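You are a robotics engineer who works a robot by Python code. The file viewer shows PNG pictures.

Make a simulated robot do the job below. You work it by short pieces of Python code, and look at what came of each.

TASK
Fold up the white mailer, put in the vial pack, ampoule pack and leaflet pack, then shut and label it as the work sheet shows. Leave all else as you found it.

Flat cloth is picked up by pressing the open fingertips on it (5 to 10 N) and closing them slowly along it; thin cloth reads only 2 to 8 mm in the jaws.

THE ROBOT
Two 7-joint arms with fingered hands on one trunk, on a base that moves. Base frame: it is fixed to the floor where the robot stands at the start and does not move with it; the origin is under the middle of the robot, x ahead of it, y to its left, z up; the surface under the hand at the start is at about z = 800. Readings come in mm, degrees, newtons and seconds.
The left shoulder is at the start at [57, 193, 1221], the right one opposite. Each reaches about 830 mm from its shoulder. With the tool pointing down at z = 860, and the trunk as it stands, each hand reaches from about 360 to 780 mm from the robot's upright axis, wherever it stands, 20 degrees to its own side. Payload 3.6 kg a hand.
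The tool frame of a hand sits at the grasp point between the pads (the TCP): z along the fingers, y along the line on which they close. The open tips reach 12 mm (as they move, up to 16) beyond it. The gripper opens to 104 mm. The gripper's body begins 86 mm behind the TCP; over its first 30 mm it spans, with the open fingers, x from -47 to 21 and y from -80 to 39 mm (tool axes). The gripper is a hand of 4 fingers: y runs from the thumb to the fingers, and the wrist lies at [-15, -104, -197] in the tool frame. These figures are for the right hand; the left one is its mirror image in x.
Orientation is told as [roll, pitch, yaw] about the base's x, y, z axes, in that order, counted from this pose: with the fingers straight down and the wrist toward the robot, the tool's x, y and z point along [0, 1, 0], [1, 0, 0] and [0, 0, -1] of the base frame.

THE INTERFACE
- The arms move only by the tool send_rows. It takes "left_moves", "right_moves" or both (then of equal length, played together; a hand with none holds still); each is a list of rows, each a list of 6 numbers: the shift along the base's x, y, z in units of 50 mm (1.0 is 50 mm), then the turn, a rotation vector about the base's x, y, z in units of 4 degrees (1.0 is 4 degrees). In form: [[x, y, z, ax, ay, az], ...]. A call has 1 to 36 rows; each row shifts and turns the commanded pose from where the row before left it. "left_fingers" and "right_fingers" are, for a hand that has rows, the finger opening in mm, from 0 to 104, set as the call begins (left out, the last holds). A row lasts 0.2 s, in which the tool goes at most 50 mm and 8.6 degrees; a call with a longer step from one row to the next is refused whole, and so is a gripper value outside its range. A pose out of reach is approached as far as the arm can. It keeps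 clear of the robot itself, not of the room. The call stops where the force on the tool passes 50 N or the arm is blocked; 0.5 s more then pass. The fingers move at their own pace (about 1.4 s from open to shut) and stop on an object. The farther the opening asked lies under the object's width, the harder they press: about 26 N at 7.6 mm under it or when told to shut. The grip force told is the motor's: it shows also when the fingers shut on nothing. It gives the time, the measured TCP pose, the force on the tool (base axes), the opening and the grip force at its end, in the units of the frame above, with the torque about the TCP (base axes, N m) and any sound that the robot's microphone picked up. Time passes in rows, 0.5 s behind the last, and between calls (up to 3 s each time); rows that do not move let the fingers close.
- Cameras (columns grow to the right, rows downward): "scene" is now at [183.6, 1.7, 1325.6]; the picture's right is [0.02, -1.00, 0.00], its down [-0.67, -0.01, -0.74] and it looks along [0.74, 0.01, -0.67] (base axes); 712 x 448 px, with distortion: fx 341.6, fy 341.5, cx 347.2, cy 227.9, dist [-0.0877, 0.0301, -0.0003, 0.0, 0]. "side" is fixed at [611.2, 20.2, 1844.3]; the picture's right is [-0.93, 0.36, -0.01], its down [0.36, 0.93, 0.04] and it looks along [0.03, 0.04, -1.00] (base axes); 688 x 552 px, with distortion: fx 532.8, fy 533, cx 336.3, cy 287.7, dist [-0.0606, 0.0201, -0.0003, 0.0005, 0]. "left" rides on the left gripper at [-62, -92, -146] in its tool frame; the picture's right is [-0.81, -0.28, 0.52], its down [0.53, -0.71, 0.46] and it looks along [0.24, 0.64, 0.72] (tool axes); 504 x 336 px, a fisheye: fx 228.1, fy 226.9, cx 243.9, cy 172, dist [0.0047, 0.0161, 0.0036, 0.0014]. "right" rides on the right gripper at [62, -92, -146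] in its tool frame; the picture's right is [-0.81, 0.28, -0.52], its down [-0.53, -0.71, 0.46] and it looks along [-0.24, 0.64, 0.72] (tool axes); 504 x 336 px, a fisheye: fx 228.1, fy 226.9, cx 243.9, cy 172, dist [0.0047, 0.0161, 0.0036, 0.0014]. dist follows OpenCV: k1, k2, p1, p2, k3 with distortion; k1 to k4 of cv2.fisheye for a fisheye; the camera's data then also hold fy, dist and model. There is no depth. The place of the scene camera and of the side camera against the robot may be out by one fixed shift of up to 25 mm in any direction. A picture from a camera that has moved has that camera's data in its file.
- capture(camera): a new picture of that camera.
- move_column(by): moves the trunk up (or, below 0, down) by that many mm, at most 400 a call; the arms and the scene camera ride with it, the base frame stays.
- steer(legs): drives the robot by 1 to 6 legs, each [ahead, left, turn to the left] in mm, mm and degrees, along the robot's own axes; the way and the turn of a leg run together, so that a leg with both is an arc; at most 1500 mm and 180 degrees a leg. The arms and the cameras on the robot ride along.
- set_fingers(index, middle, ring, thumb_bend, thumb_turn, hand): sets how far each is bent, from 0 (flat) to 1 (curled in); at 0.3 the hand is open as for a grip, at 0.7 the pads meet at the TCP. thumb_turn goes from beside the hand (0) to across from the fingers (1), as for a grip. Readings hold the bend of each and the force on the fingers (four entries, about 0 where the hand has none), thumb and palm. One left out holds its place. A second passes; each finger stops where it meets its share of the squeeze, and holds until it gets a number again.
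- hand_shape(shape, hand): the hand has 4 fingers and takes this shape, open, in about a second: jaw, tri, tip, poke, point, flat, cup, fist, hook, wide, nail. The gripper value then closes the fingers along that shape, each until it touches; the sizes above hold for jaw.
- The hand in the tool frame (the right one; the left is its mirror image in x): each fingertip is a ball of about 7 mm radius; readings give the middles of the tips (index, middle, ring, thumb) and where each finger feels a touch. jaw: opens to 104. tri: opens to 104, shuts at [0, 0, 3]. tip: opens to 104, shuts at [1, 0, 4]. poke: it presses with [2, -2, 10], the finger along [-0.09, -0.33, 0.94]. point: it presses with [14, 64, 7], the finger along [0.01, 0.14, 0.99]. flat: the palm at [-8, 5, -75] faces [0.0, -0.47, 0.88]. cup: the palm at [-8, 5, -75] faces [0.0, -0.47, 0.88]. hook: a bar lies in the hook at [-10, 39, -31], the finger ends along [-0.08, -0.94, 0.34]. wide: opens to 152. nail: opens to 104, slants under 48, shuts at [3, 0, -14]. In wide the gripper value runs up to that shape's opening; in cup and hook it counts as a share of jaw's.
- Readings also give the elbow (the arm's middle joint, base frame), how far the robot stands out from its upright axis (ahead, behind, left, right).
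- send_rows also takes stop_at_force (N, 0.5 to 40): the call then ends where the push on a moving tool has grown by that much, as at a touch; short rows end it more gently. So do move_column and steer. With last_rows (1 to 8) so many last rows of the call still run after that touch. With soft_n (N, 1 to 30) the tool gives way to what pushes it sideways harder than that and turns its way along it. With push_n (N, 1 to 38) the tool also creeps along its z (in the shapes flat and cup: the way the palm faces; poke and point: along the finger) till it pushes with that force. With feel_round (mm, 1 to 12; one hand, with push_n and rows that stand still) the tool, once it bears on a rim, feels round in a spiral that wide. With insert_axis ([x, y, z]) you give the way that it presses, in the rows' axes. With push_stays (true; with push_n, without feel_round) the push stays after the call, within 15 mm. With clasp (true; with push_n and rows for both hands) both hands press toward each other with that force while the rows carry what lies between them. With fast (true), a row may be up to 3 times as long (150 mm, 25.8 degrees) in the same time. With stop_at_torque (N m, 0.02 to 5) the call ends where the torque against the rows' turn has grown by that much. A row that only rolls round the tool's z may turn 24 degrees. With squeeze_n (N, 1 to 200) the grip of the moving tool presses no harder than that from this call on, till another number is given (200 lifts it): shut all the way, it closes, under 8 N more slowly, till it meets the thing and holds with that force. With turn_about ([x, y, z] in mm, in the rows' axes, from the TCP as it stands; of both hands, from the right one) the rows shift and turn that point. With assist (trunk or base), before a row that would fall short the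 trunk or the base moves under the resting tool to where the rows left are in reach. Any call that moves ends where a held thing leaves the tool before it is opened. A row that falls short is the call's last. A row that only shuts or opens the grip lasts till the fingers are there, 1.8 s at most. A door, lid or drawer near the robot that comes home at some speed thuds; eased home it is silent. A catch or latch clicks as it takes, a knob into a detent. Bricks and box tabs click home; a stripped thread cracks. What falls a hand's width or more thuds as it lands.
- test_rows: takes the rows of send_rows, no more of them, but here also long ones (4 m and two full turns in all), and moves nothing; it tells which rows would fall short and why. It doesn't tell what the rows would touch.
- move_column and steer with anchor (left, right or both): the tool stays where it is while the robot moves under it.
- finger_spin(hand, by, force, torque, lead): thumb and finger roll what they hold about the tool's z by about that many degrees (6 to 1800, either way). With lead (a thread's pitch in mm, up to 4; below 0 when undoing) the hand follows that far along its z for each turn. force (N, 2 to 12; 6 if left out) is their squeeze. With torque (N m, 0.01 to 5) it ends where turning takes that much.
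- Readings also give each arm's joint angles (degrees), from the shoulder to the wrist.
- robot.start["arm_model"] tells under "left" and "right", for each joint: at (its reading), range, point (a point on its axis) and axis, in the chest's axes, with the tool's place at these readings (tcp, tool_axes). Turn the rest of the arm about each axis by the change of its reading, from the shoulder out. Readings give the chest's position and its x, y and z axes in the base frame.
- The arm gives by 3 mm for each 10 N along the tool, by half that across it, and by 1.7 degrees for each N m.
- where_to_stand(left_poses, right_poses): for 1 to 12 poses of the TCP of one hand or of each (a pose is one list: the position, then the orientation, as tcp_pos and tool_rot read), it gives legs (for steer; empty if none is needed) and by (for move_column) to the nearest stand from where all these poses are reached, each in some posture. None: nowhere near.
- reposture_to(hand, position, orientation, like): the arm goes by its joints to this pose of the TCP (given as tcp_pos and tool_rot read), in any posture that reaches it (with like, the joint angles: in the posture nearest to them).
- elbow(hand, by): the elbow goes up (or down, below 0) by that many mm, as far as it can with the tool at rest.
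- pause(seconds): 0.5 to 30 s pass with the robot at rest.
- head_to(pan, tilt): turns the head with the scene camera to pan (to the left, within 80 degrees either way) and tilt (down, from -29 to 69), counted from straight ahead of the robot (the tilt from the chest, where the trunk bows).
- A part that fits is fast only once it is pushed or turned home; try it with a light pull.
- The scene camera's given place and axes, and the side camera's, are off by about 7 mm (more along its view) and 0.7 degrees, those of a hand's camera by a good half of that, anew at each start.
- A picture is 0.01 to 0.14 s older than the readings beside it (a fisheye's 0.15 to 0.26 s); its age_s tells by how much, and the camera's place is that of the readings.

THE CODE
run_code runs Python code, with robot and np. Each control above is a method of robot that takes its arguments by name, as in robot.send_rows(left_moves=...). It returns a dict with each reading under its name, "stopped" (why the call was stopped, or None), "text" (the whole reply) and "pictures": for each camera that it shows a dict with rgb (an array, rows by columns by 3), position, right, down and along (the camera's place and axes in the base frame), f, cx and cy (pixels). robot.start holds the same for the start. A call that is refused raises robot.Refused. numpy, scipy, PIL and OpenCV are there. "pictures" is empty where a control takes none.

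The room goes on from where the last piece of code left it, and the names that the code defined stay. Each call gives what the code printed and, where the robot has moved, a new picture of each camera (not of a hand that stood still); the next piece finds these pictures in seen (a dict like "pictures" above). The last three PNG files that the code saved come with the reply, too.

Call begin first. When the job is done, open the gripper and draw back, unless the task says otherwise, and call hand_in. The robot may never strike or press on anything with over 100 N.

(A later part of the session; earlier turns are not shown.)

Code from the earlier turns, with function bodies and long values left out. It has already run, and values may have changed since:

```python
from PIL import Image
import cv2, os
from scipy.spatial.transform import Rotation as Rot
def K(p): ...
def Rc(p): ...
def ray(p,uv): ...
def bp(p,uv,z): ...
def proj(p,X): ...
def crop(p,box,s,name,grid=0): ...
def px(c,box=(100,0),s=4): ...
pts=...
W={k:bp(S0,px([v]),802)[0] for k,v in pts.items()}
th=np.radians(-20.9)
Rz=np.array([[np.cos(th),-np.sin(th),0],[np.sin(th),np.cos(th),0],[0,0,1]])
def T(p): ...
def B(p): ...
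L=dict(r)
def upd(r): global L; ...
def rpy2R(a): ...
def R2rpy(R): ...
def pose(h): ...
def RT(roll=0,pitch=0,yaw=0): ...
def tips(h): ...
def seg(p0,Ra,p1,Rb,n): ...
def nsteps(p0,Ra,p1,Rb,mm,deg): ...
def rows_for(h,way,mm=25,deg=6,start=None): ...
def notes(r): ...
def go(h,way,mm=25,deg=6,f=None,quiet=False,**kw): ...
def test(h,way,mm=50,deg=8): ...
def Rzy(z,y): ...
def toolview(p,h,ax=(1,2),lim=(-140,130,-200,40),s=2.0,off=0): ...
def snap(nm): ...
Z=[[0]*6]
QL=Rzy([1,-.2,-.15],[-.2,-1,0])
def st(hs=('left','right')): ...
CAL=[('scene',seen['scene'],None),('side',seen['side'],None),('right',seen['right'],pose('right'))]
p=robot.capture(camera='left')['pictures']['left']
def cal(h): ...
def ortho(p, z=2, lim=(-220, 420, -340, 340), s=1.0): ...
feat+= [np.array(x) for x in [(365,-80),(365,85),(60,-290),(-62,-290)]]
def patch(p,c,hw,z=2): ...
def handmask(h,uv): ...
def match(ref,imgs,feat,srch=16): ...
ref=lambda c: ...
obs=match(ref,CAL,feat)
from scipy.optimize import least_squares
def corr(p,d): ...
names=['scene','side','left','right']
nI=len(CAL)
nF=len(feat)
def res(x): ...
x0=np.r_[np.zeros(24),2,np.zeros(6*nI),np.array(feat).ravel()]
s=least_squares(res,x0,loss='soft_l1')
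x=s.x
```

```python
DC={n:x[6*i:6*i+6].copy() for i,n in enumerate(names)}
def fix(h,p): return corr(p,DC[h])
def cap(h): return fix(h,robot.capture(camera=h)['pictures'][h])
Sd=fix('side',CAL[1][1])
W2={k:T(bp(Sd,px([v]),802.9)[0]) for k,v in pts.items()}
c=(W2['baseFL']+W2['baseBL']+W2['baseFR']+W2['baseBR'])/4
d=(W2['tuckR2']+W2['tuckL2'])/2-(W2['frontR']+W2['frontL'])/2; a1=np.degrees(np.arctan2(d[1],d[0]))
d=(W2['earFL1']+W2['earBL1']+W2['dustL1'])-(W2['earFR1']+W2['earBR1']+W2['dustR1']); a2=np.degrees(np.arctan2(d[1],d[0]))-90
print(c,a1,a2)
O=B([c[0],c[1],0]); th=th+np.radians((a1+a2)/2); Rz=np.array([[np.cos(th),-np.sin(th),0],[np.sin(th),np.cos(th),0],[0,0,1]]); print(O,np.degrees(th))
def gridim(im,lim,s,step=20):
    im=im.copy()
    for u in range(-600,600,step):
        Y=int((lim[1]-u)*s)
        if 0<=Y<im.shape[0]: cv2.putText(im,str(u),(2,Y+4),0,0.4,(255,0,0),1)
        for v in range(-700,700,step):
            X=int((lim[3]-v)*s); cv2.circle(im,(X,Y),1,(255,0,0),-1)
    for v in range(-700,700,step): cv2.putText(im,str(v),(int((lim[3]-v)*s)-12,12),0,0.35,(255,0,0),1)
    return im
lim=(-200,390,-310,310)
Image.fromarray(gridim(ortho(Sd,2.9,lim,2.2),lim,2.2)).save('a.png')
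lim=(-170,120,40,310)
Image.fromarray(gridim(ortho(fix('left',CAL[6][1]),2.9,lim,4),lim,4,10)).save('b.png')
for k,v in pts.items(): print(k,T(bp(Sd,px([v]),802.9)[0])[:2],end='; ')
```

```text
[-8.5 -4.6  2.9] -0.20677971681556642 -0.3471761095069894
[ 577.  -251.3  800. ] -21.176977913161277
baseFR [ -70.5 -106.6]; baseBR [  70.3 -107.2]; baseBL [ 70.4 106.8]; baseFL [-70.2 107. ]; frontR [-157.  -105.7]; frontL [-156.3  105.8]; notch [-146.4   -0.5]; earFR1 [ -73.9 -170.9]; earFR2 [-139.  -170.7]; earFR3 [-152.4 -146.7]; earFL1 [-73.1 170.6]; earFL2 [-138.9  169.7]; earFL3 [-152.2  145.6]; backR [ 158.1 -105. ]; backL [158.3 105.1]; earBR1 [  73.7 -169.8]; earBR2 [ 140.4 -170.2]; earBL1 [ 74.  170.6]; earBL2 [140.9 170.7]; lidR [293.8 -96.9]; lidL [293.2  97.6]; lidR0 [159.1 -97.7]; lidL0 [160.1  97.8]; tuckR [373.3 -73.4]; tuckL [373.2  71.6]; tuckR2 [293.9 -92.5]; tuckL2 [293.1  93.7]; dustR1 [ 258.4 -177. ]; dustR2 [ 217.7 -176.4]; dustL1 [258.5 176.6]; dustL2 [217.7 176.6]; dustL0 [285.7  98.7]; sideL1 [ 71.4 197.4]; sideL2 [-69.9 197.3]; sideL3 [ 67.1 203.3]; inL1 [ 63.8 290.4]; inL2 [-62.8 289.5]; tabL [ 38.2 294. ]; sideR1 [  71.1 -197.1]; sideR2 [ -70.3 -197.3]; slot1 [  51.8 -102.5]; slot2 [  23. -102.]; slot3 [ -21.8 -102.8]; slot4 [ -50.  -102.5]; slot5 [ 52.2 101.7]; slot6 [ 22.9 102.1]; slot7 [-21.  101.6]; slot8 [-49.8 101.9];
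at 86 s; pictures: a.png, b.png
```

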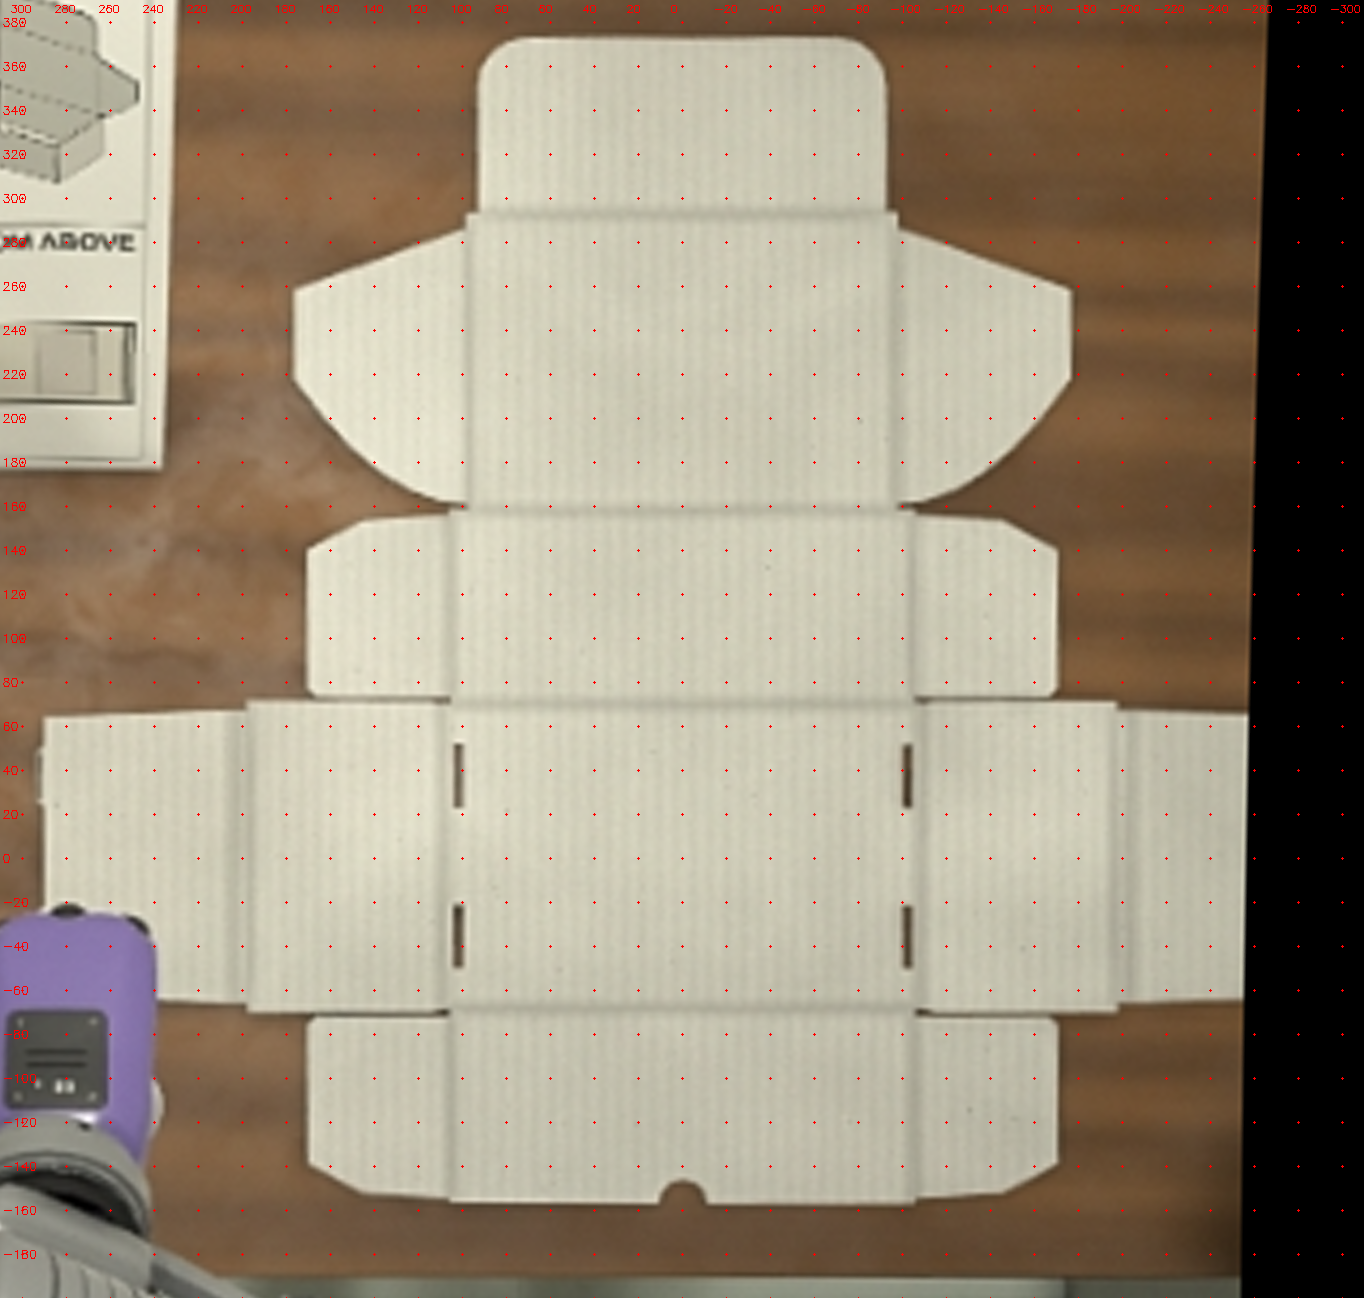

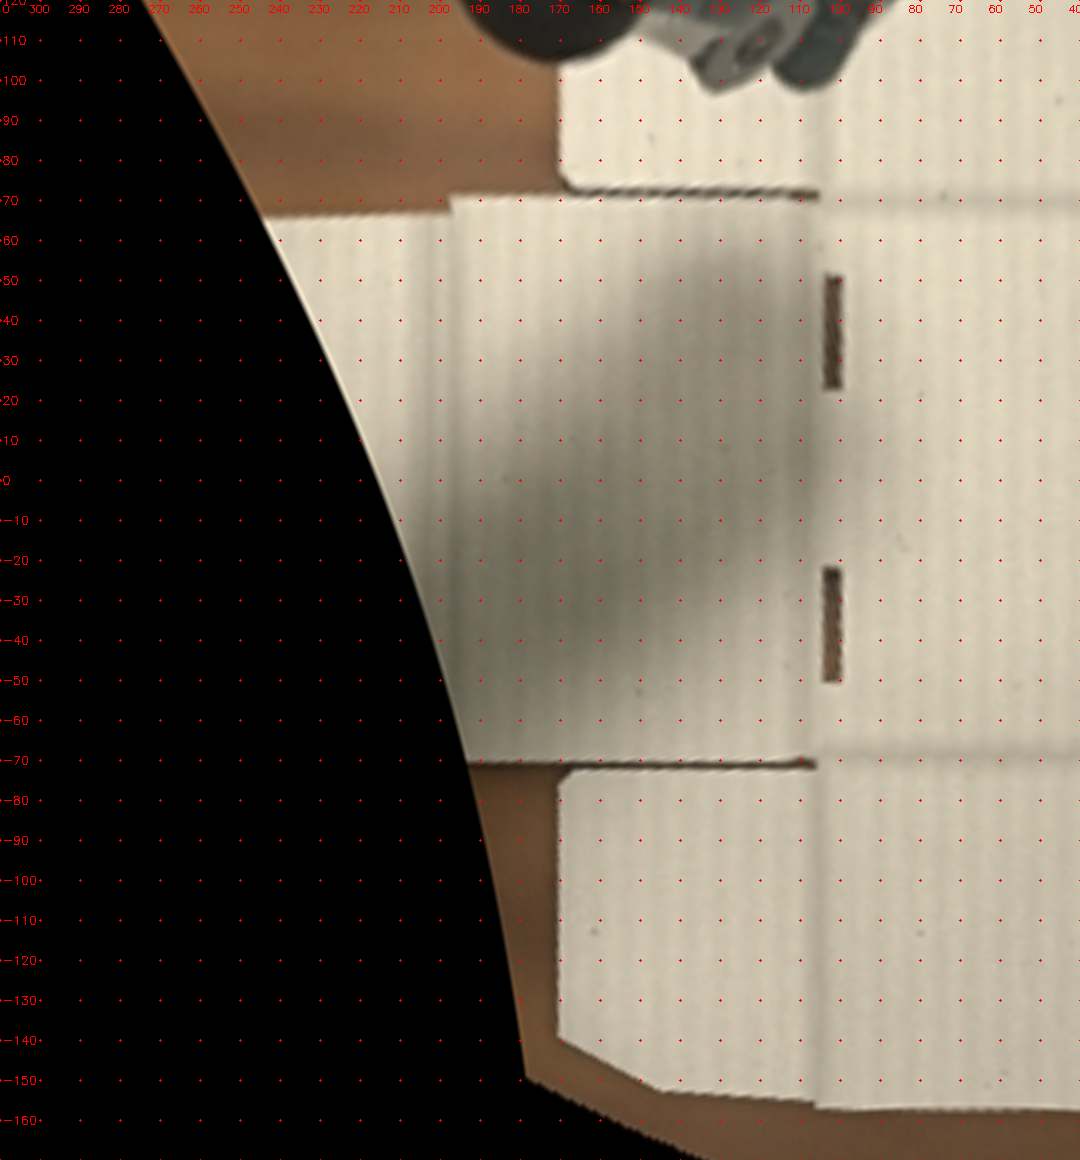

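```python
def mir(P): return [(a,-b) for a,b in P]
earF=[(-72,105),(-72,167),(-75,170.5),(-139,170.5),(-152.5,145.5),(-155.5,105)]
earB=[(73,105),(73,167),(76,170.5),(140.5,170.5),(153.5,145.5),(156,105)]
side=[(-70.5,108.5),(70.5,108.5),(70.5,197),(-70.5,197)]
roll=[(-67,197),(67,197),(67,203.5),(-67,203.5)]
inner=[(-67,203.5),(67,203.5),(63.5,290),(-63.5,290)]
dust=[(162,97.5),(163,110),(169,127),(181,143),(198,160),(218,176.5),(258.5,176.5),(285.5,97.5)]
# name: parent, polygon, hinge point, hinge axis (positive = up)
PAN={'base':(None,[(-70,-108.5),(70,-108.5),(70,108.5),(-70,108.5)],None,None),
'F':('base',[(-70,105),(-157,105),(-157,-105),(-70,-105)],(-70,0),(0,1)),
'B':('base',[(70,105),(158,105),(158,-105),(70,-105)],(70,0),(0,-1)),
'eFL':('F',earF,(0,105),(1,0)),'eFR':('F',mir(earF),(0,-105),(-1,0)),
'eBL':('B',earB,(0,105),(1,0)),'eBR':('B',mir(earB),(0,-105),(-1,0)),
'sL':('base',side,(0,108.5),(1,0)),'sR':('base',mir(side),(0,-108.5),(-1,0)),
'rL':('sL',roll,(0,197),(1,0)),'rR':('sR',mir(roll),(0,-197),(-1,0)),
'iL':('rL',inner,(0,203.5),(1,0)),'iR':('rR',mir(inner),(0,-203.5),(-1,0)),
'lid':('B',[(158,97.5),(293.5,97.5),(293.5,-97.5),(158,-97.5)],(158,0),(0,-1)),
'dL':('lid',dust,(0,97.5),(1,0)),'dR':('lid',mir(dust),(0,-97.5),(-1,0)),
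'tuck':('lid',[(293.5,93),(353,93),(367,87),(373.3,73),(373.3,-73),(367,-87),(353,-93),(293.5,-93)],(293.5,0),(0,-1))}
BX={k:0. for k in PAN if k!='base'}; BX.update(u=0.,v=0.,yaw=0.,z=2.)
def frames(b):
    Fr={'base':(Rot.from_euler('xyz',[b.get('roll',0),b.get('pitch',0),b['yaw']],degrees=True).as_matrix(),np.array([b['u'],b['v'],b['z']]))}
    for k,(par,poly,hp,ax) in PAN.items():
        if par is None: continue
        Rp,tp=Fr[par]; Rl=Rot.from_rotvec(np.array([*ax,0.])*np.radians(b[k])).as_matrix(); h=np.array([*hp,0.])
        Fr[k]=(Rp@Rl,tp+Rp@(h-Rl@h))
    return Fr
def pp(k,uvw,b=None,**ch):
    R,t=frames({**(b or BX),**ch})[k]; uvw=np.array(uvw,float)
    if uvw.shape[-1]==2: uvw=np.concatenate([uvw,np.zeros(uvw.shape[:-1]+(1,))],-1)
    return uvw@R.T+t
def overlay(p,b=None,s=2.5,box=None,only=None,pad=25,extra=None):
    b=b or BX; segs=[]
    for k in PAN:
        if only and k not in only: continue
        P_=pp(k,PAN[k][1],b); P_=np.vstack([P_,P_[:1]])
        D=np.vstack([np.linspace(P_[i],P_[i+1],8) for i in range(len(P_)-1)]); segs.append(proj(p,B(D)))
    H,Wd=p['rgb'].shape[:2]
    if box is None:
        a=np.vstack(segs); box=(int(max(0,a[:,0].min()-pad)),int(max(0,a[:,1].min()-pad)),int(min(Wd,a[:,0].max()+pad)),int(min(H,a[:,1].max()+pad)))
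    im=cv2.resize(p['rgb'][box[1]:box[3],box[0]:box[2]],None,fx=s,fy=s,interpolation=cv2.INTER_CUBIC)
    for g in segs: cv2.polylines(im,[np.round(((g-box[:2])+.5)*s*8-4).astype(np.int32)],False,(255,0,0),1,cv2.LINE_AA,3)
    if extra is not None:
        for g in proj(p,B(extra)): cv2.circle(im,tuple(np.round((g-box[:2]+.5)*s).astype(int).tolist()),2,(0,255,0),-1)
    return im
def save(ims,name='a.png'):
    H=max(i.shape[0] for i in ims); Image.fromarray(np.hstack([np.pad(i,((0,H-i.shape[0]),(0,4),(0,0))) for i in ims])).save(name)
def tipgo(h,way,k=0,**kw):
    t=np.array(L[h+'_fingertips'][k]); R=pose(h)[1]; w=[]
    for q,Q in way:
        R=R if Q is None else Q; w.append((np.array(q,float)-R@t,R))
    return go(h,w,**kw)
for uv in [(-130,230),(0,60)]:
    tipgo('left',[([*uv,60],RT()),([*uv,20],None)],quiet=True)
    r=tipgo('left',[([*uv,0],None)],mm=1,stop_at_force=3); print(tips('left')[0],L['left_fingertips'][0])
    if uv[1]>100: tipgo('left',[([*uv,60],None)],quiet=True)
print(r['text'])
```

```text
left p [-129.9  232.4    8.8] rpy [ 0.3 -0.1  0.1] F [ 0.7 -0.7  0.1] w 0.0 ff [0.1, 0.0, 0.0, 0.1, 0.0, 0.0] j [22, 40, -20, 121, 16, -71, 36] elb [-483.  396.  176.] out [463.0, 500.0]
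STOPPED stopped in row 14 (left hand): the force on the tool changed by as much as was asked; the commanded pose now lies on the row's line, as far along as the tool got
[-132.3  228.8    7. ] [-3.6, -2.5, 1.8]
left p [-1.  62.9 14.4] rpy [-0.2  0.1 -0. ] F [-0.2  0.8  0.4] w 0.0 ff [0.0, 0.0, 0.0, 0.1, 0.0, 0.0] j [52, 12, -38, 90, 4, -76, 39] elb [-333.  246.  161.] out [311.0, 500.0]
STOPPED stopped in row 10 (left hand): the force on the tool changed by as much as was asked; the commanded pose now lies on the row's line, as far along as the tool got
[-2.5 60.4 12.1] [-2.5, -1.5, 2.3]
clock: 97.3
left_tcp_pos: [598.8, -192.3, 814.4]
left_tool_rot: [-0.2, 0.1, -21.2]
left_contact_force: [0.1, 0.8, 0.4]
left_torque: [0.03, 0.03, -0.02]
left_gripper_width: 0.0
left_grip_force: 0.0
left_shape: poke
left_bend: [0.71, 0.93, 0.95, 1.0, 1.0]
left_finger forces: [0.0, 0.0, 0.0, 0.1, 0.0, 0.0]
left_fingertips: [[-2.5, -1.5, 2.3], [9.3, -3.4, -47.0], [25.0, -6.7, -55.1], [-5.9, -3.8, -41.3]]
left_joint angles: [51.8, 12.0, -38.3, 90.0, 4.4, -75.9, 38.7]
left_elbow: [355.6, 98.8, 960.9]
right_tcp_pos: [422.9, -399.4, 950.3]
right_tool_rot: [0.3, 0.1, -20.4]
right_contact_force: [0.5, 0.1, 0.4]
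right_torque: [0.0, -0.03, 0.02]
right_gripper_width: 0.0
right_grip_force: 0.1
right_shape: poke
right_bend: [0.71, 0.93, 0.95, 1.0, 1.0]
right_finger forces: [0.1, 0.0, 0.0, 0.0, 0.0, 0.0]
right_fingertips: [[2.8, -1.7, 2.2], [-8.6, -3.3, -46.8], [-25.1, -7.8, -54.7], [6.1, -2.8, -40.8]]
right_joint angles: [53.0, 50.7, -33.3, 127.9, 35.4, -88.2, 48.3]
right_elbow: [77.0, -502.6, 1052.7]
left joints allow a turn about the tool's z of: [110.0, -100.0]
trunk travel left (down, up): [-450.0, 86.0]
robot x, y, heading: [59.1, -44.5, -21.1]
stands out: [601.0, 260.0, 311.0, 500.0]
chest position: [94.5, -57.4, 1229.1]
chest axes: [[0.8583, -0.3292, -0.3936], [0.3581, 0.9337, 0.0], [0.3675, -0.1409, 0.9193]]
head pan, tilt: [0.0, 48.0]
stopped in row 10 (left hand): the force on the tool changed by as much as was asked; the commanded pose now lies on the row's line, as far along as the tool got
at 97 s; pictures: scene, left, side
```

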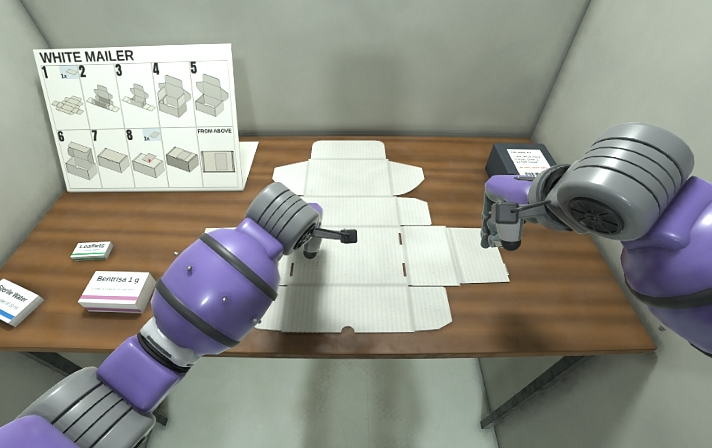

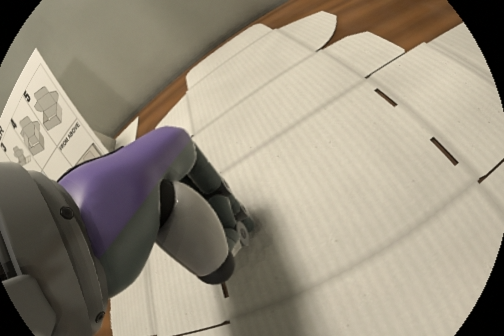

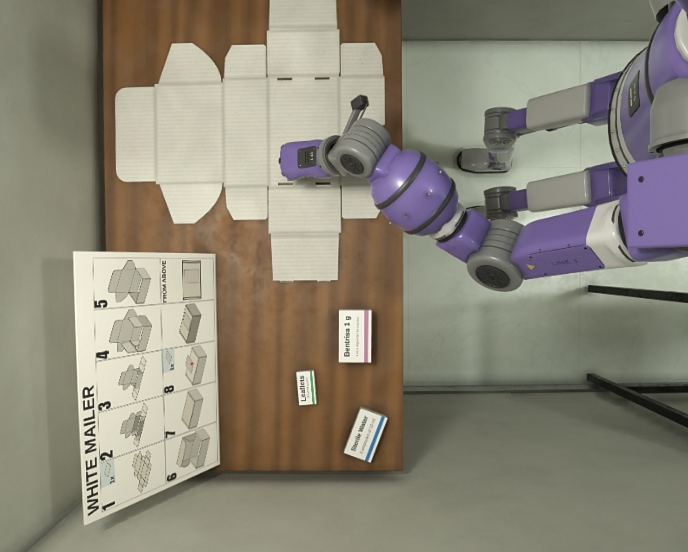

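```python
r=upd(robot.send_rows(left_moves=Z*8,push_n=6)); notes(r); st('left'); print(tips('left')[0])
tipgo('left',[([10,80,50],None),([25,55,30],RT(yaw=-45))])
go('right',[([-120,-90,80],RT())])
upd(robot.hand_shape(shape='nail',hand='right'))
go('right',[(None,None)]*8,f=30); print(L['right_fingertips'],L['right_bend'])
r=upd(robot.set_fingers(index=0.0,middle=0.0,ring=0.0,hand='right')); notes(r); upd(robot.pause(seconds=1)); print(L['right_fingertips'],L['right_bend'])
pl=cap('left'); pr=cap('right')
save([cv2.resize(pl['rgb'],None,fx=2,fy=2),cv2.resize(pr['rgb'][150:336,170:330],None,fx=4,fy=4,interpolation=cv2.INTER_CUBIC)])
```

```text
left p [-1.4 62.5 14.8] rpy [-0.4 -0.1  0.1] F [-0.4 -1.8  7. ] w 0.0 ff [7.2, 0.1, 0.0, 0.0, 0.0, 0.0] j [52, 12, -38, 90, 4, -76, 39] elb [-336.  250.  160.] out [312.0, 501.0]
[-1.3 60.3 11.3]
left p [25.7 58.1 27.8] rpy [  0.5  -0.2 -45.1] F [-0.  -0.5  0.8] w 0.0 ff [0.1, 0.1, 0.0, 0.0, 0.1, 0.0] j [63, 18, -40, 76, 46, -63, -15] elb [-292.  281.  204.] out [349.0, 500.0]
right p [-120.7  -90.5   80.6] rpy [0.2 0.1 0.2] F [ 0.3 -0.2  0. ] w 0.0 ff [0.1, 0.0, 0.1, 0.0, 0.0, 0.1] j [49, 34, -48, 127, 14, -93, 56] elb [-364. -345.  186.] out [349.0, 426.0]
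right p [-121.5  -90.8   79.3] rpy [0.2 0.  0.2] F [-0.2 -0.1  0.1] w 29.9 ff [0.1, 0.1, 0.1, 0.1, 0.1, 0.0] j [49, 34, -48, 127, 14, -93, 56] elb [-362. -342.  188.] out [349.0, 426.0]
[[2.3, 21.9, -13.4], [-9.8, -3.4, -47.2], [-25.1, -7.8, -54.7], [1.7, -22.4, -14.8]] [0.7, 0.93, 0.95, 0.5, 1.0]
[[11.4, 85.6, -17.2], [-9.8, 49.1, -4.7], [-28.3, 38.2, -12.0], [1.4, -23.3, -15.1]] [0.11, 0.4, 0.51, 0.5, 1.0]
at 110 s; pictures: scene, right, left, side, a.png
```

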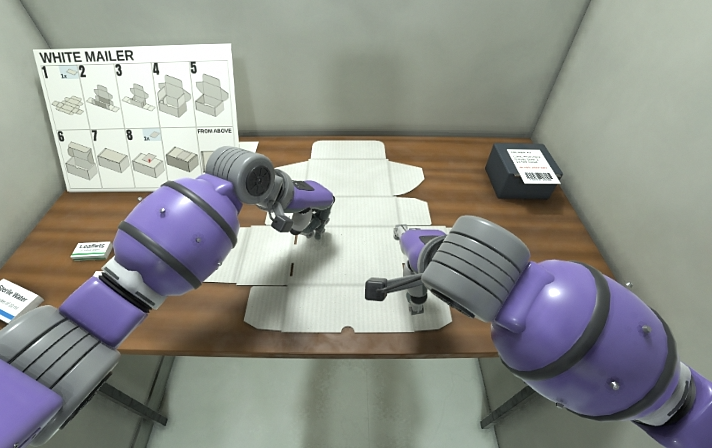

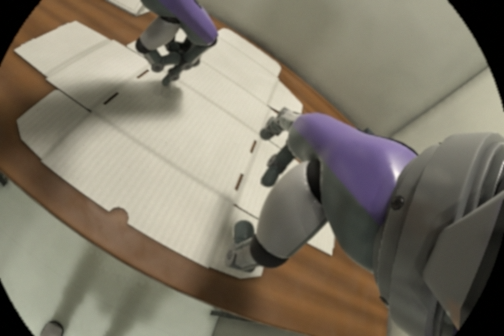

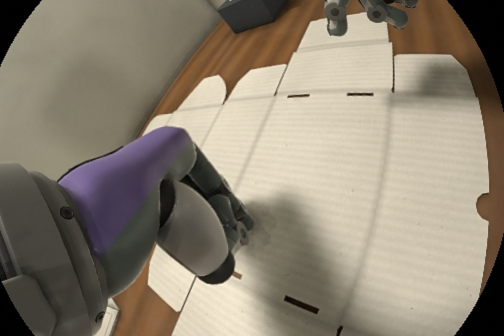

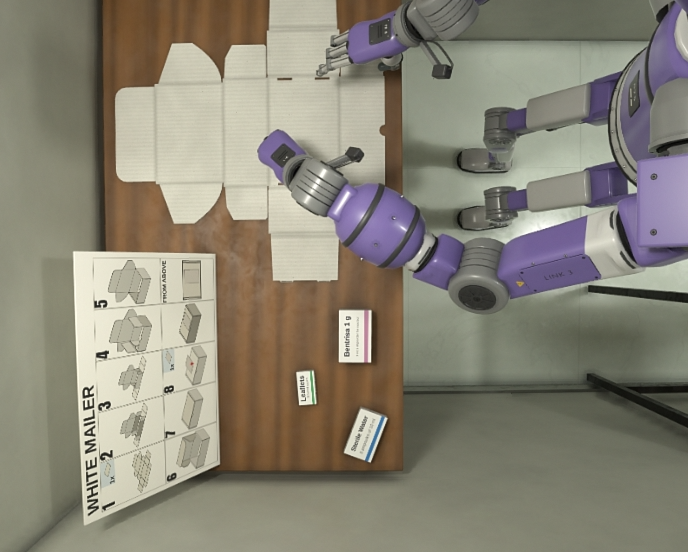

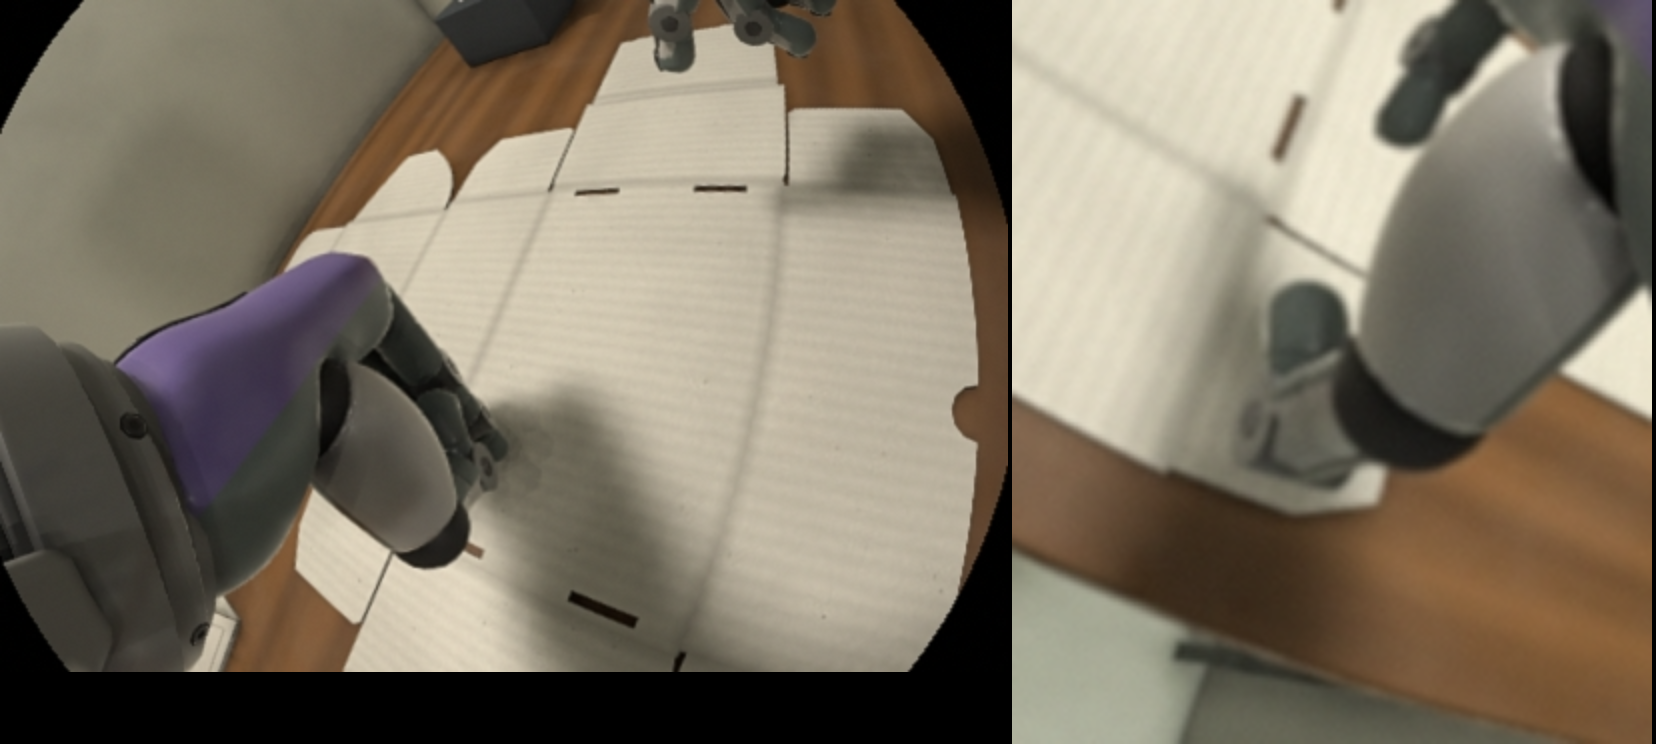

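```python
r=upd(robot.set_fingers(index=0.0,middle=0.0,ring=0.0,hand='right')); notes(r); print(L['right_fingertips'],L['right_bend'])
tipgo('left',[([25,55,13],None)],mm=5,quiet=True)
r=upd(robot.send_rows(left_moves=Z*8,push_n=8,push_stays=True)); notes(r); st('left'); print(tips('left')[0])
tipgo('right',[([-176,-60,40],RT()),([-176,-60,16],None)],k=3,mm=10)
r=upd(robot.send_rows(right_moves=Z*10,push_n=2)); notes(r); st(); print(tips('right'),L['right_bend'])
pl=cap('left'); pr=cap('right')
save([cv2.resize(pl['rgb'][:170,300:],None,fx=4,fy=4,interpolation=cv2.INTER_CUBIC),cv2.resize(pr['rgb'][150:336,170:330],None,fx=4,fy=4,interpolation=cv2.INTER_CUBIC)])
```

```text
[[12.2, 95.8, -25.0], [-11.0, 83.1, -7.9], [-30.4, 70.1, -12.2], [1.4, -23.3, -15.1]] [0.0, 0.16, 0.23, 0.43, 1.0]
left p [26.  58.1 15.1] rpy [  0.4  -0.4 -45.1] F [ 0.5 -1.9  8.7] w 0.0 ff [8.3, 0.0, 0.1, 0.0, 0.0, 0.1] j [62, 18, -40, 74, 46, -60, -16] elb [-293.  279.  199.] out [346.0, 426.0]
[24.6 56.7 11.8]
right p [-151.9  -61.1    1. ] rpy [ 0.   0.2 -0. ] F [-0.2 -1.1 -0.1] w 105.0 ff [0.1, 0.0, 0.0, 0.1, 0.1, 0.0] j [42, 31, -56, 120, 1, -85, 62] elb [-395. -328.  160.] out [346.0, 407.0]
left p [26.2 59.5 14.8] rpy [  0.5  -0.1 -45.2] F [-2.9  1.7  8.9] w 0.0 ff [9.1, 0.0, 0.0, 0.0, 0.1, 0.1] j [62, 18, -40, 75, 46, -61, -16] elb [-294.  280.  200.] out [348.0, 406.0]
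right p [-151.2  -61.7   -6.5] rpy [-0.1  0.1 -0. ] F [-0.2 -0.4  0.5] w 105.0 ff [0.1, 0.0, 0.0, 0.1, 0.5, 0.0] j [41, 31, -56, 119, 0, -84, 62] elb [-400. -326.  160.] out [348.0, 406.0]
[[ -55.3  -49.5   18.3]
 [ -45.5  -72.7   12.4]
 [ -54.1  -93.4   17.6]
 [-174.4  -60.2    8.6]] [0.0, 0.0, 0.0, 0.42, 1.0]
at 119 s; pictures: scene, right, left, side, a.png
```

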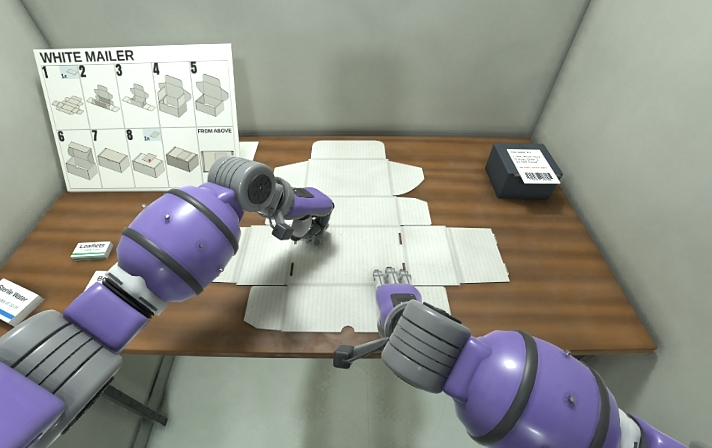

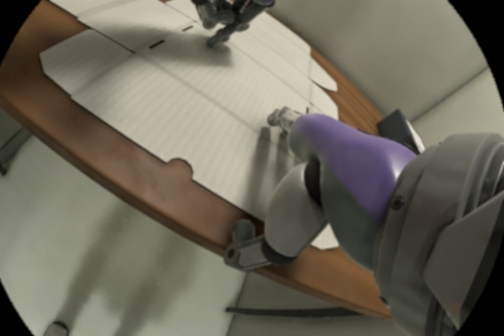

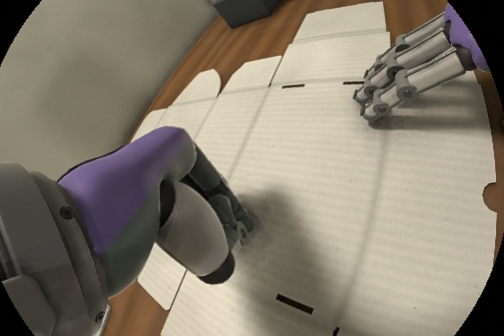

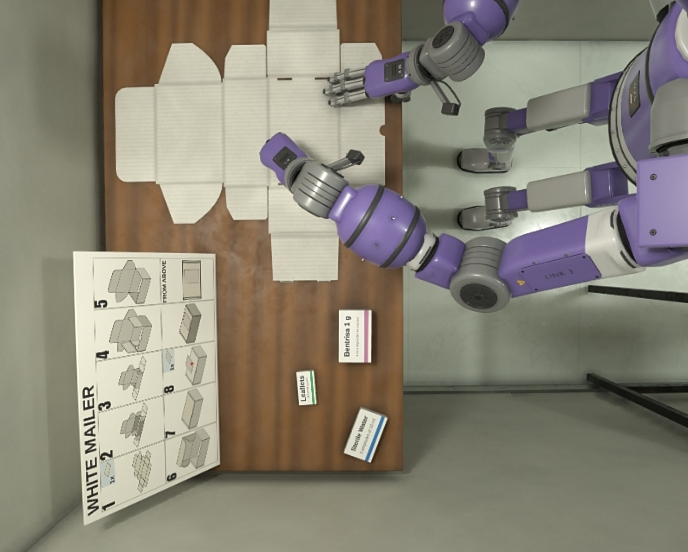

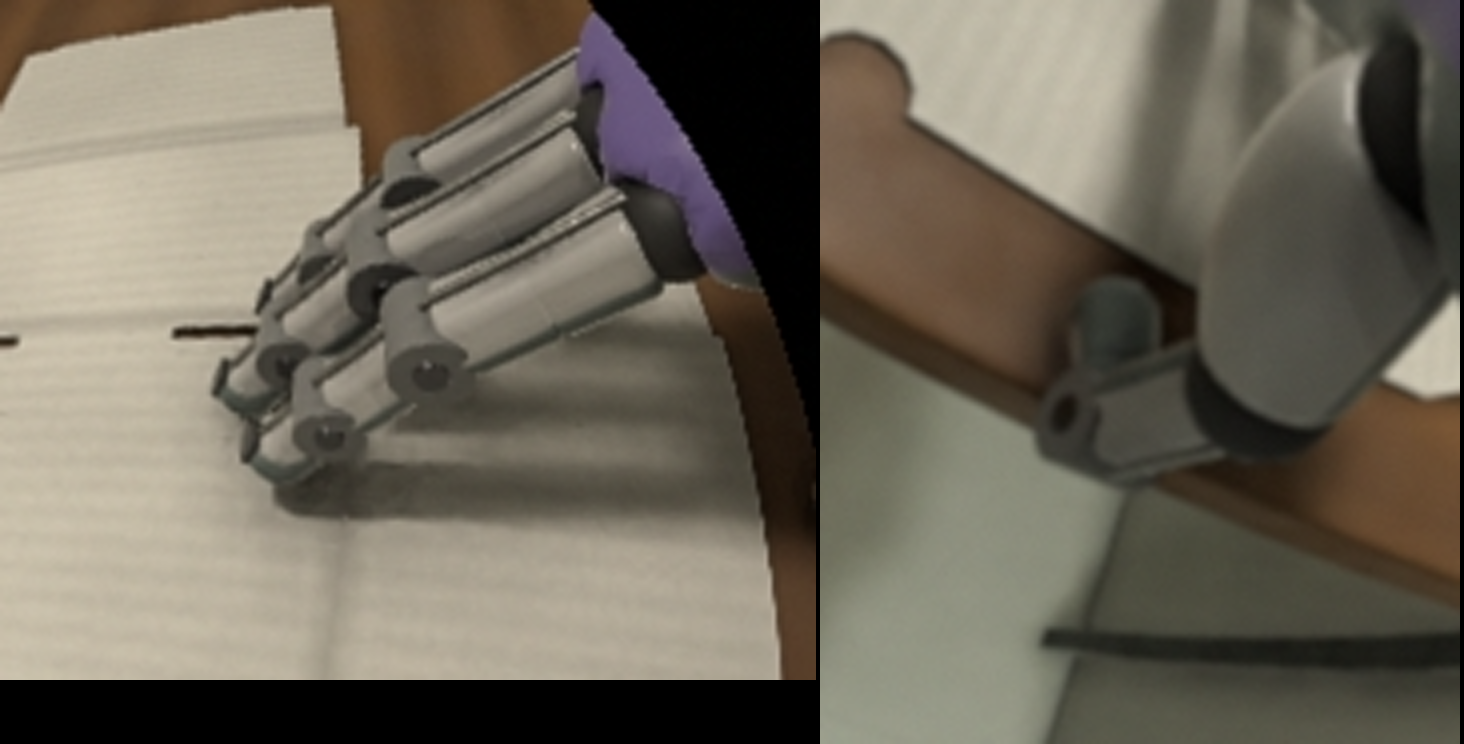

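```python
def mv(h,d,n=1,**kw):
    row=list(map(float,[*(Rz@np.array(d,float))/n/50,0,0,0]))
    r=upd(robot.send_rows(**{h+'_moves':[row]*n+Z*kw.pop('wait',0)},**kw)); notes(r); return r
def F(h): return np.array(L[h+'_contact_force'])@Rz
t=tips('right')[3]
tipgo('right',[(t+[0,0,1],RT(pitch=-3))],k=3,quiet=True)
r=upd(robot.send_rows(right_moves=Z*8,push_n=2.5)); print(tips('right')[3],F('right'))
for i in range(6):
    mv('right',[3,0,0],3,push_n=2.5,wait=2); print(tips('right')[3],F('right'),L['right_finger forces'],F('left'),L['stopped'])
    if F('right')[0]<-5: break
pr=cap('right')
save([cv2.resize(pr['rgb'][150:336,130:330],None,fx=4,fy=4,interpolation=cv2.INTER_CUBIC)])
```

```text
[-174.   -59.2    8.2] [-0.2 -0.2  2.2]
[-172.3  -58.9    7.3] [-0.5  0.2  1.2] [0.1, 0.1, 0.1, 0.0, 1.8, 0.0] [-3.   0.9 10.2] None
[-169.3  -58.5    7.9] [-1.9  1.   2.1] [0.0, 0.1, 0.0, 0.0, 2.3, 0.1] [ 1.8 -1.1  7.7] None
[-166.8  -59.5    7.5] [-0.2 -0.7  2.1] [0.1, 0.0, 0.0, 0.0, 2.2, 0.0] [ 1.5 -1.3  5.3] None
[-164.8  -59.5    6.6] [-1.2 -0.2  2.2] [0.1, 0.0, 0.0, 0.0, 2.2, 0.0] [-1.  -0.6  8.3] None
[-163.6  -60.3    7.1] [-3.   0.6  3.2] [0.0, 0.0, 0.0, 0.0, 3.9, 0.1] [-1.  -0.3  8.5] None
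[-160.7  -61.4    9.3] [-2.6 -0.6  2.9] [0.0, 0.1, 0.0, 0.0, 4.7, 0.0] [-0.3  0.3  8.7] None
at 131 s; pictures: scene, right, side, a.png
```

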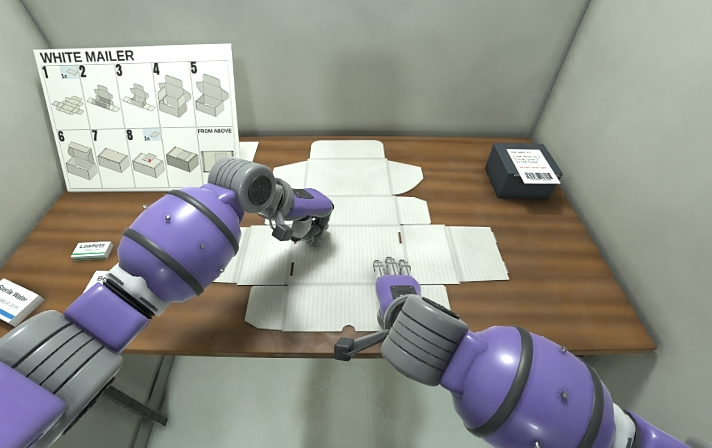

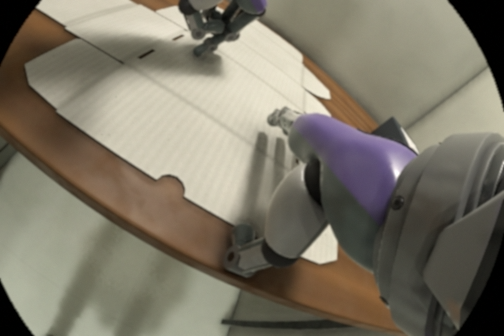

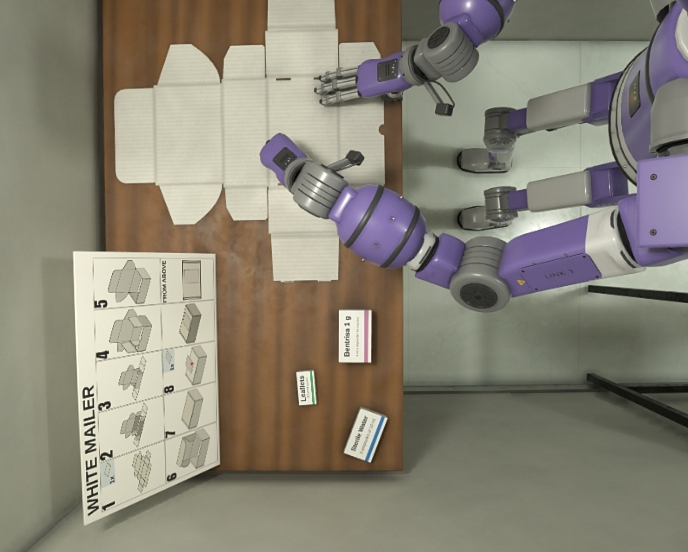

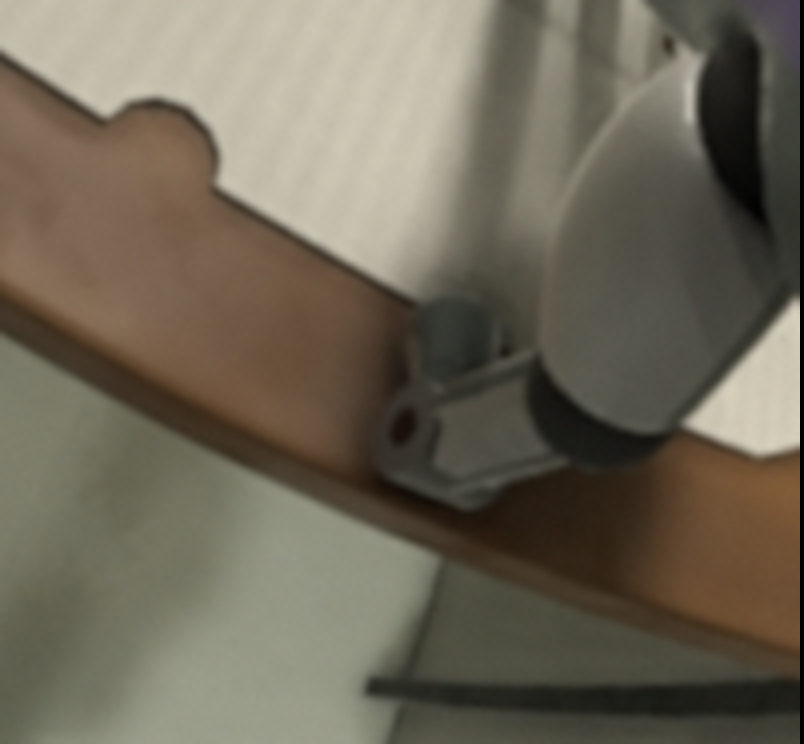

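```python
mv('right',[-15,0,40],3)
go('right',[([-130,-90,90],RT())])
upd(robot.hand_shape(shape='jaw',hand='right'))
mv('left',[0,0,40],2)
upd(robot.hand_shape(shape='jaw',hand='left'))
go('left',[([25,45,50],RT(yaw=-85))],f=90); go('left',[(None,None)]*4)
print(L['left_fingertips'])
go('left',[([25,45,16],None)],mm=8)
r=upd(robot.send_rows(left_moves=Z*10,push_n=16,push_stays=True)); notes(r); st('left'); print(tips('left'))
for i in range(2): r=upd(robot.set_fingers(index=1.0,middle=1.0,ring=1.0,hand='right'))
print(L['right_fingertips'],L['right_bend'])
```

```text
right p [-129.   -87.6   91. ] rpy [ 0.1 -0.6 -0.2] F [-0.  -0.4  0. ] w 104.9 ff [0.0, 0.1, 0.2, 0.0, 0.1, 0.1] j [49, 34, -47, 130, 12, -96, 56] elb [-363. -339.  183.] out [347.0, 423.0]
left p [23.3 45.5 48.1] rpy [ -0.1  -0.2 -85. ] F [ 0.5 -0.5  0.3] w 91.0 ff [0.0, 0.0, 0.0, 0.0, 0.0, 0.0] j [76, 12, -42, 54, 72, -76, -65] elb [-243.  250.  253.] out [317.0, 422.0]
left p [23.1 45.6 47.8] rpy [ -0.1  -0.1 -84.9] F [-0.2  0.  -0.1] w 91.0 ff [0.1, 0.1, 0.1, 0.0, 0.0, 0.1] j [76, 12, -42, 54, 72, -76, -64] elb [-244.  250.  250.] out [317.0, 422.0]
[[-6.3, 51.1, 3.8], [11.6, 52.2, 4.2], [27.4, 52.3, 0.1], [-0.4, -51.2, 2.3]]
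left p [24.9 44.7 17.5] rpy [ -0.2  -0.2 -84.9] F [-0.4  0.6  0.7] w 91.0 ff [0.0, 0.0, 0.0, 0.0, 0.0, 0.0] j [76, 10, -42, 46, 72, -73, -70] elb [-242.  236.  250.] out [303.0, 422.0]
left p [26.2 45.  13.5] rpy [  0.4  -1.1 -84.9] F [-1.7  3.6 17.4] w 89.7 ff [0.0, 13.8, 0.0, 0.1, 3.8, 0.0] j [75, 10, -41, 45, 72, -72, -72] elb [-243.  235.  246.] out [302.0, 422.0]
[[24.4 -8.2 11. ]
 [42.4 -6.  10.4]
 [58.1 -4.7 14.6]
 [20.8 98.2  9.4]]
[[4.4, -17.1, -27.8], [-8.8, -12.7, -52.2], [-23.2, -20.0, -49.8], [-0.1, -58.9, 1.5]] [0.86, 0.97, 0.93, 0.33, 0.98]
at 146 s; pictures: scene, right, left, side
```

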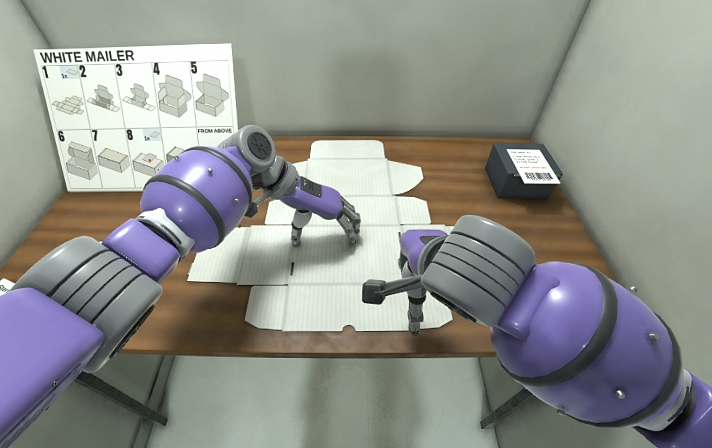

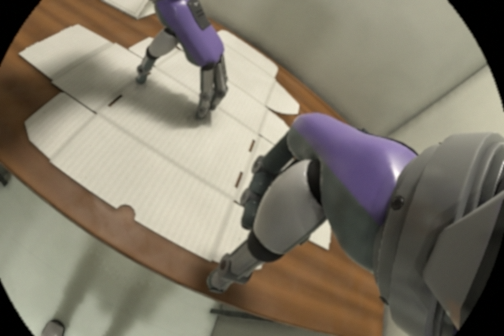

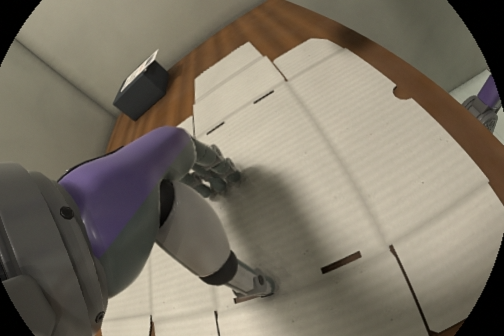

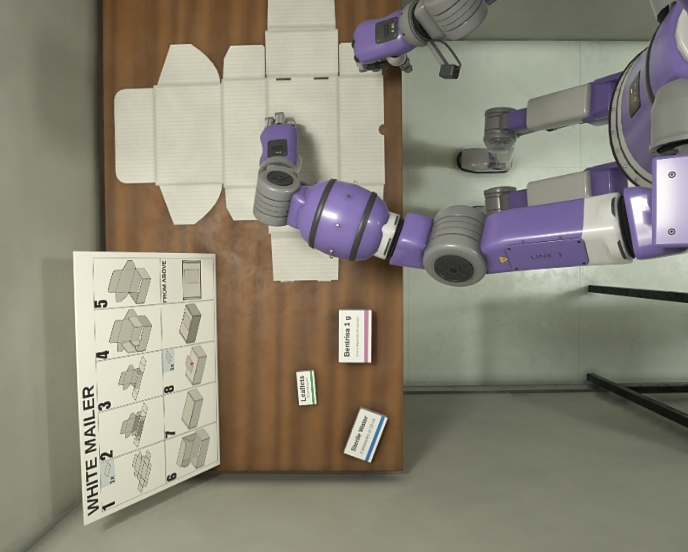

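```python
upd(robot.set_fingers(index=1.0,middle=1.0,ring=1.0,hand='right'))
tipgo('right',[([-172,-30,50],RT()),([-172,-30,13],None)],k=3,mm=10,quiet=True)
r=upd(robot.send_rows(right_moves=Z*10,push_n=1.5)); print(tips('right')[3],F('right'),L['right_finger forces'])
mv('right',[0,0,.6],1)
r=mv('right',[20,0,0],20,stop_at_force=2); print(tips('right')[3],F('right'),L['right_finger forces'],L['stopped'])
for i in range(4):
    mv('right',[1,0,0],1,wait=3); print(tips('right')[3],F('right'),L['right_finger forces'])
    if F('right')[0]<-3.5: break
for i in range(4):
    mv('right',[.3,0,2],2,wait=3); print('up',tips('right')[3],F('right'),L['right_finger forces'])
pr=cap('right')
save([cv2.resize(pr['rgb'][150:336,100:330],None,fx=4,fy=4,interpolation=cv2.INTER_CUBIC)])
```

```text
[-171.2  -30.     6.8] [ 1.6  0.7 -0.3] [0.0, 0.1, 0.0, 0.1, 0.4, 0.1]
[-156.2  -31.3    7.5] [-1.5 -0.3  0.3] [0.0, 0.0, 0.0, 0.1, 1.4, 0.0] None
[-155.8  -31.7    8.3] [-1.9  1.1  1.3] [0.0, 0.0, 0.0, 0.0, 1.5, 0.1]
[-154.5  -31.2    8.7] [-1.7  0.1  1.1] [0.1, 0.1, 0.0, 0.0, 1.6, 0.1]
[-153.3  -32.1    8.8] [-1.3  0.1  1.7] [0.0, 0.0, 0.0, 0.0, 1.5, 0.0]
[-152.3  -31.8    8.3] [-0.8  0.   1.6] [0.0, 0.0, 0.0, 0.1, 1.4, 0.0]
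up [-150.9  -30.9   10.8] [-0.1 -1.   1.1] [0.0, 0.1, 0.1, 0.1, 0.4, 0.0]
up [-150.5  -32.6   12.3] [-0.2  0.  -0.6] [0.0, 0.0, 0.0, 0.0, 0.0, 0.0]
up [-148.7  -31.6   16.3] [0.5 0.4 0.6] [0.0, 0.0, 0.1, 0.1, 0.0, 0.0]
up [-149.4  -32.    17.4] [-0.4  0.5  0.4] [0.0, 0.0, 0.0, 0.0, 0.0, 0.0]
at 166 s; pictures: scene, right, side, a.png
```

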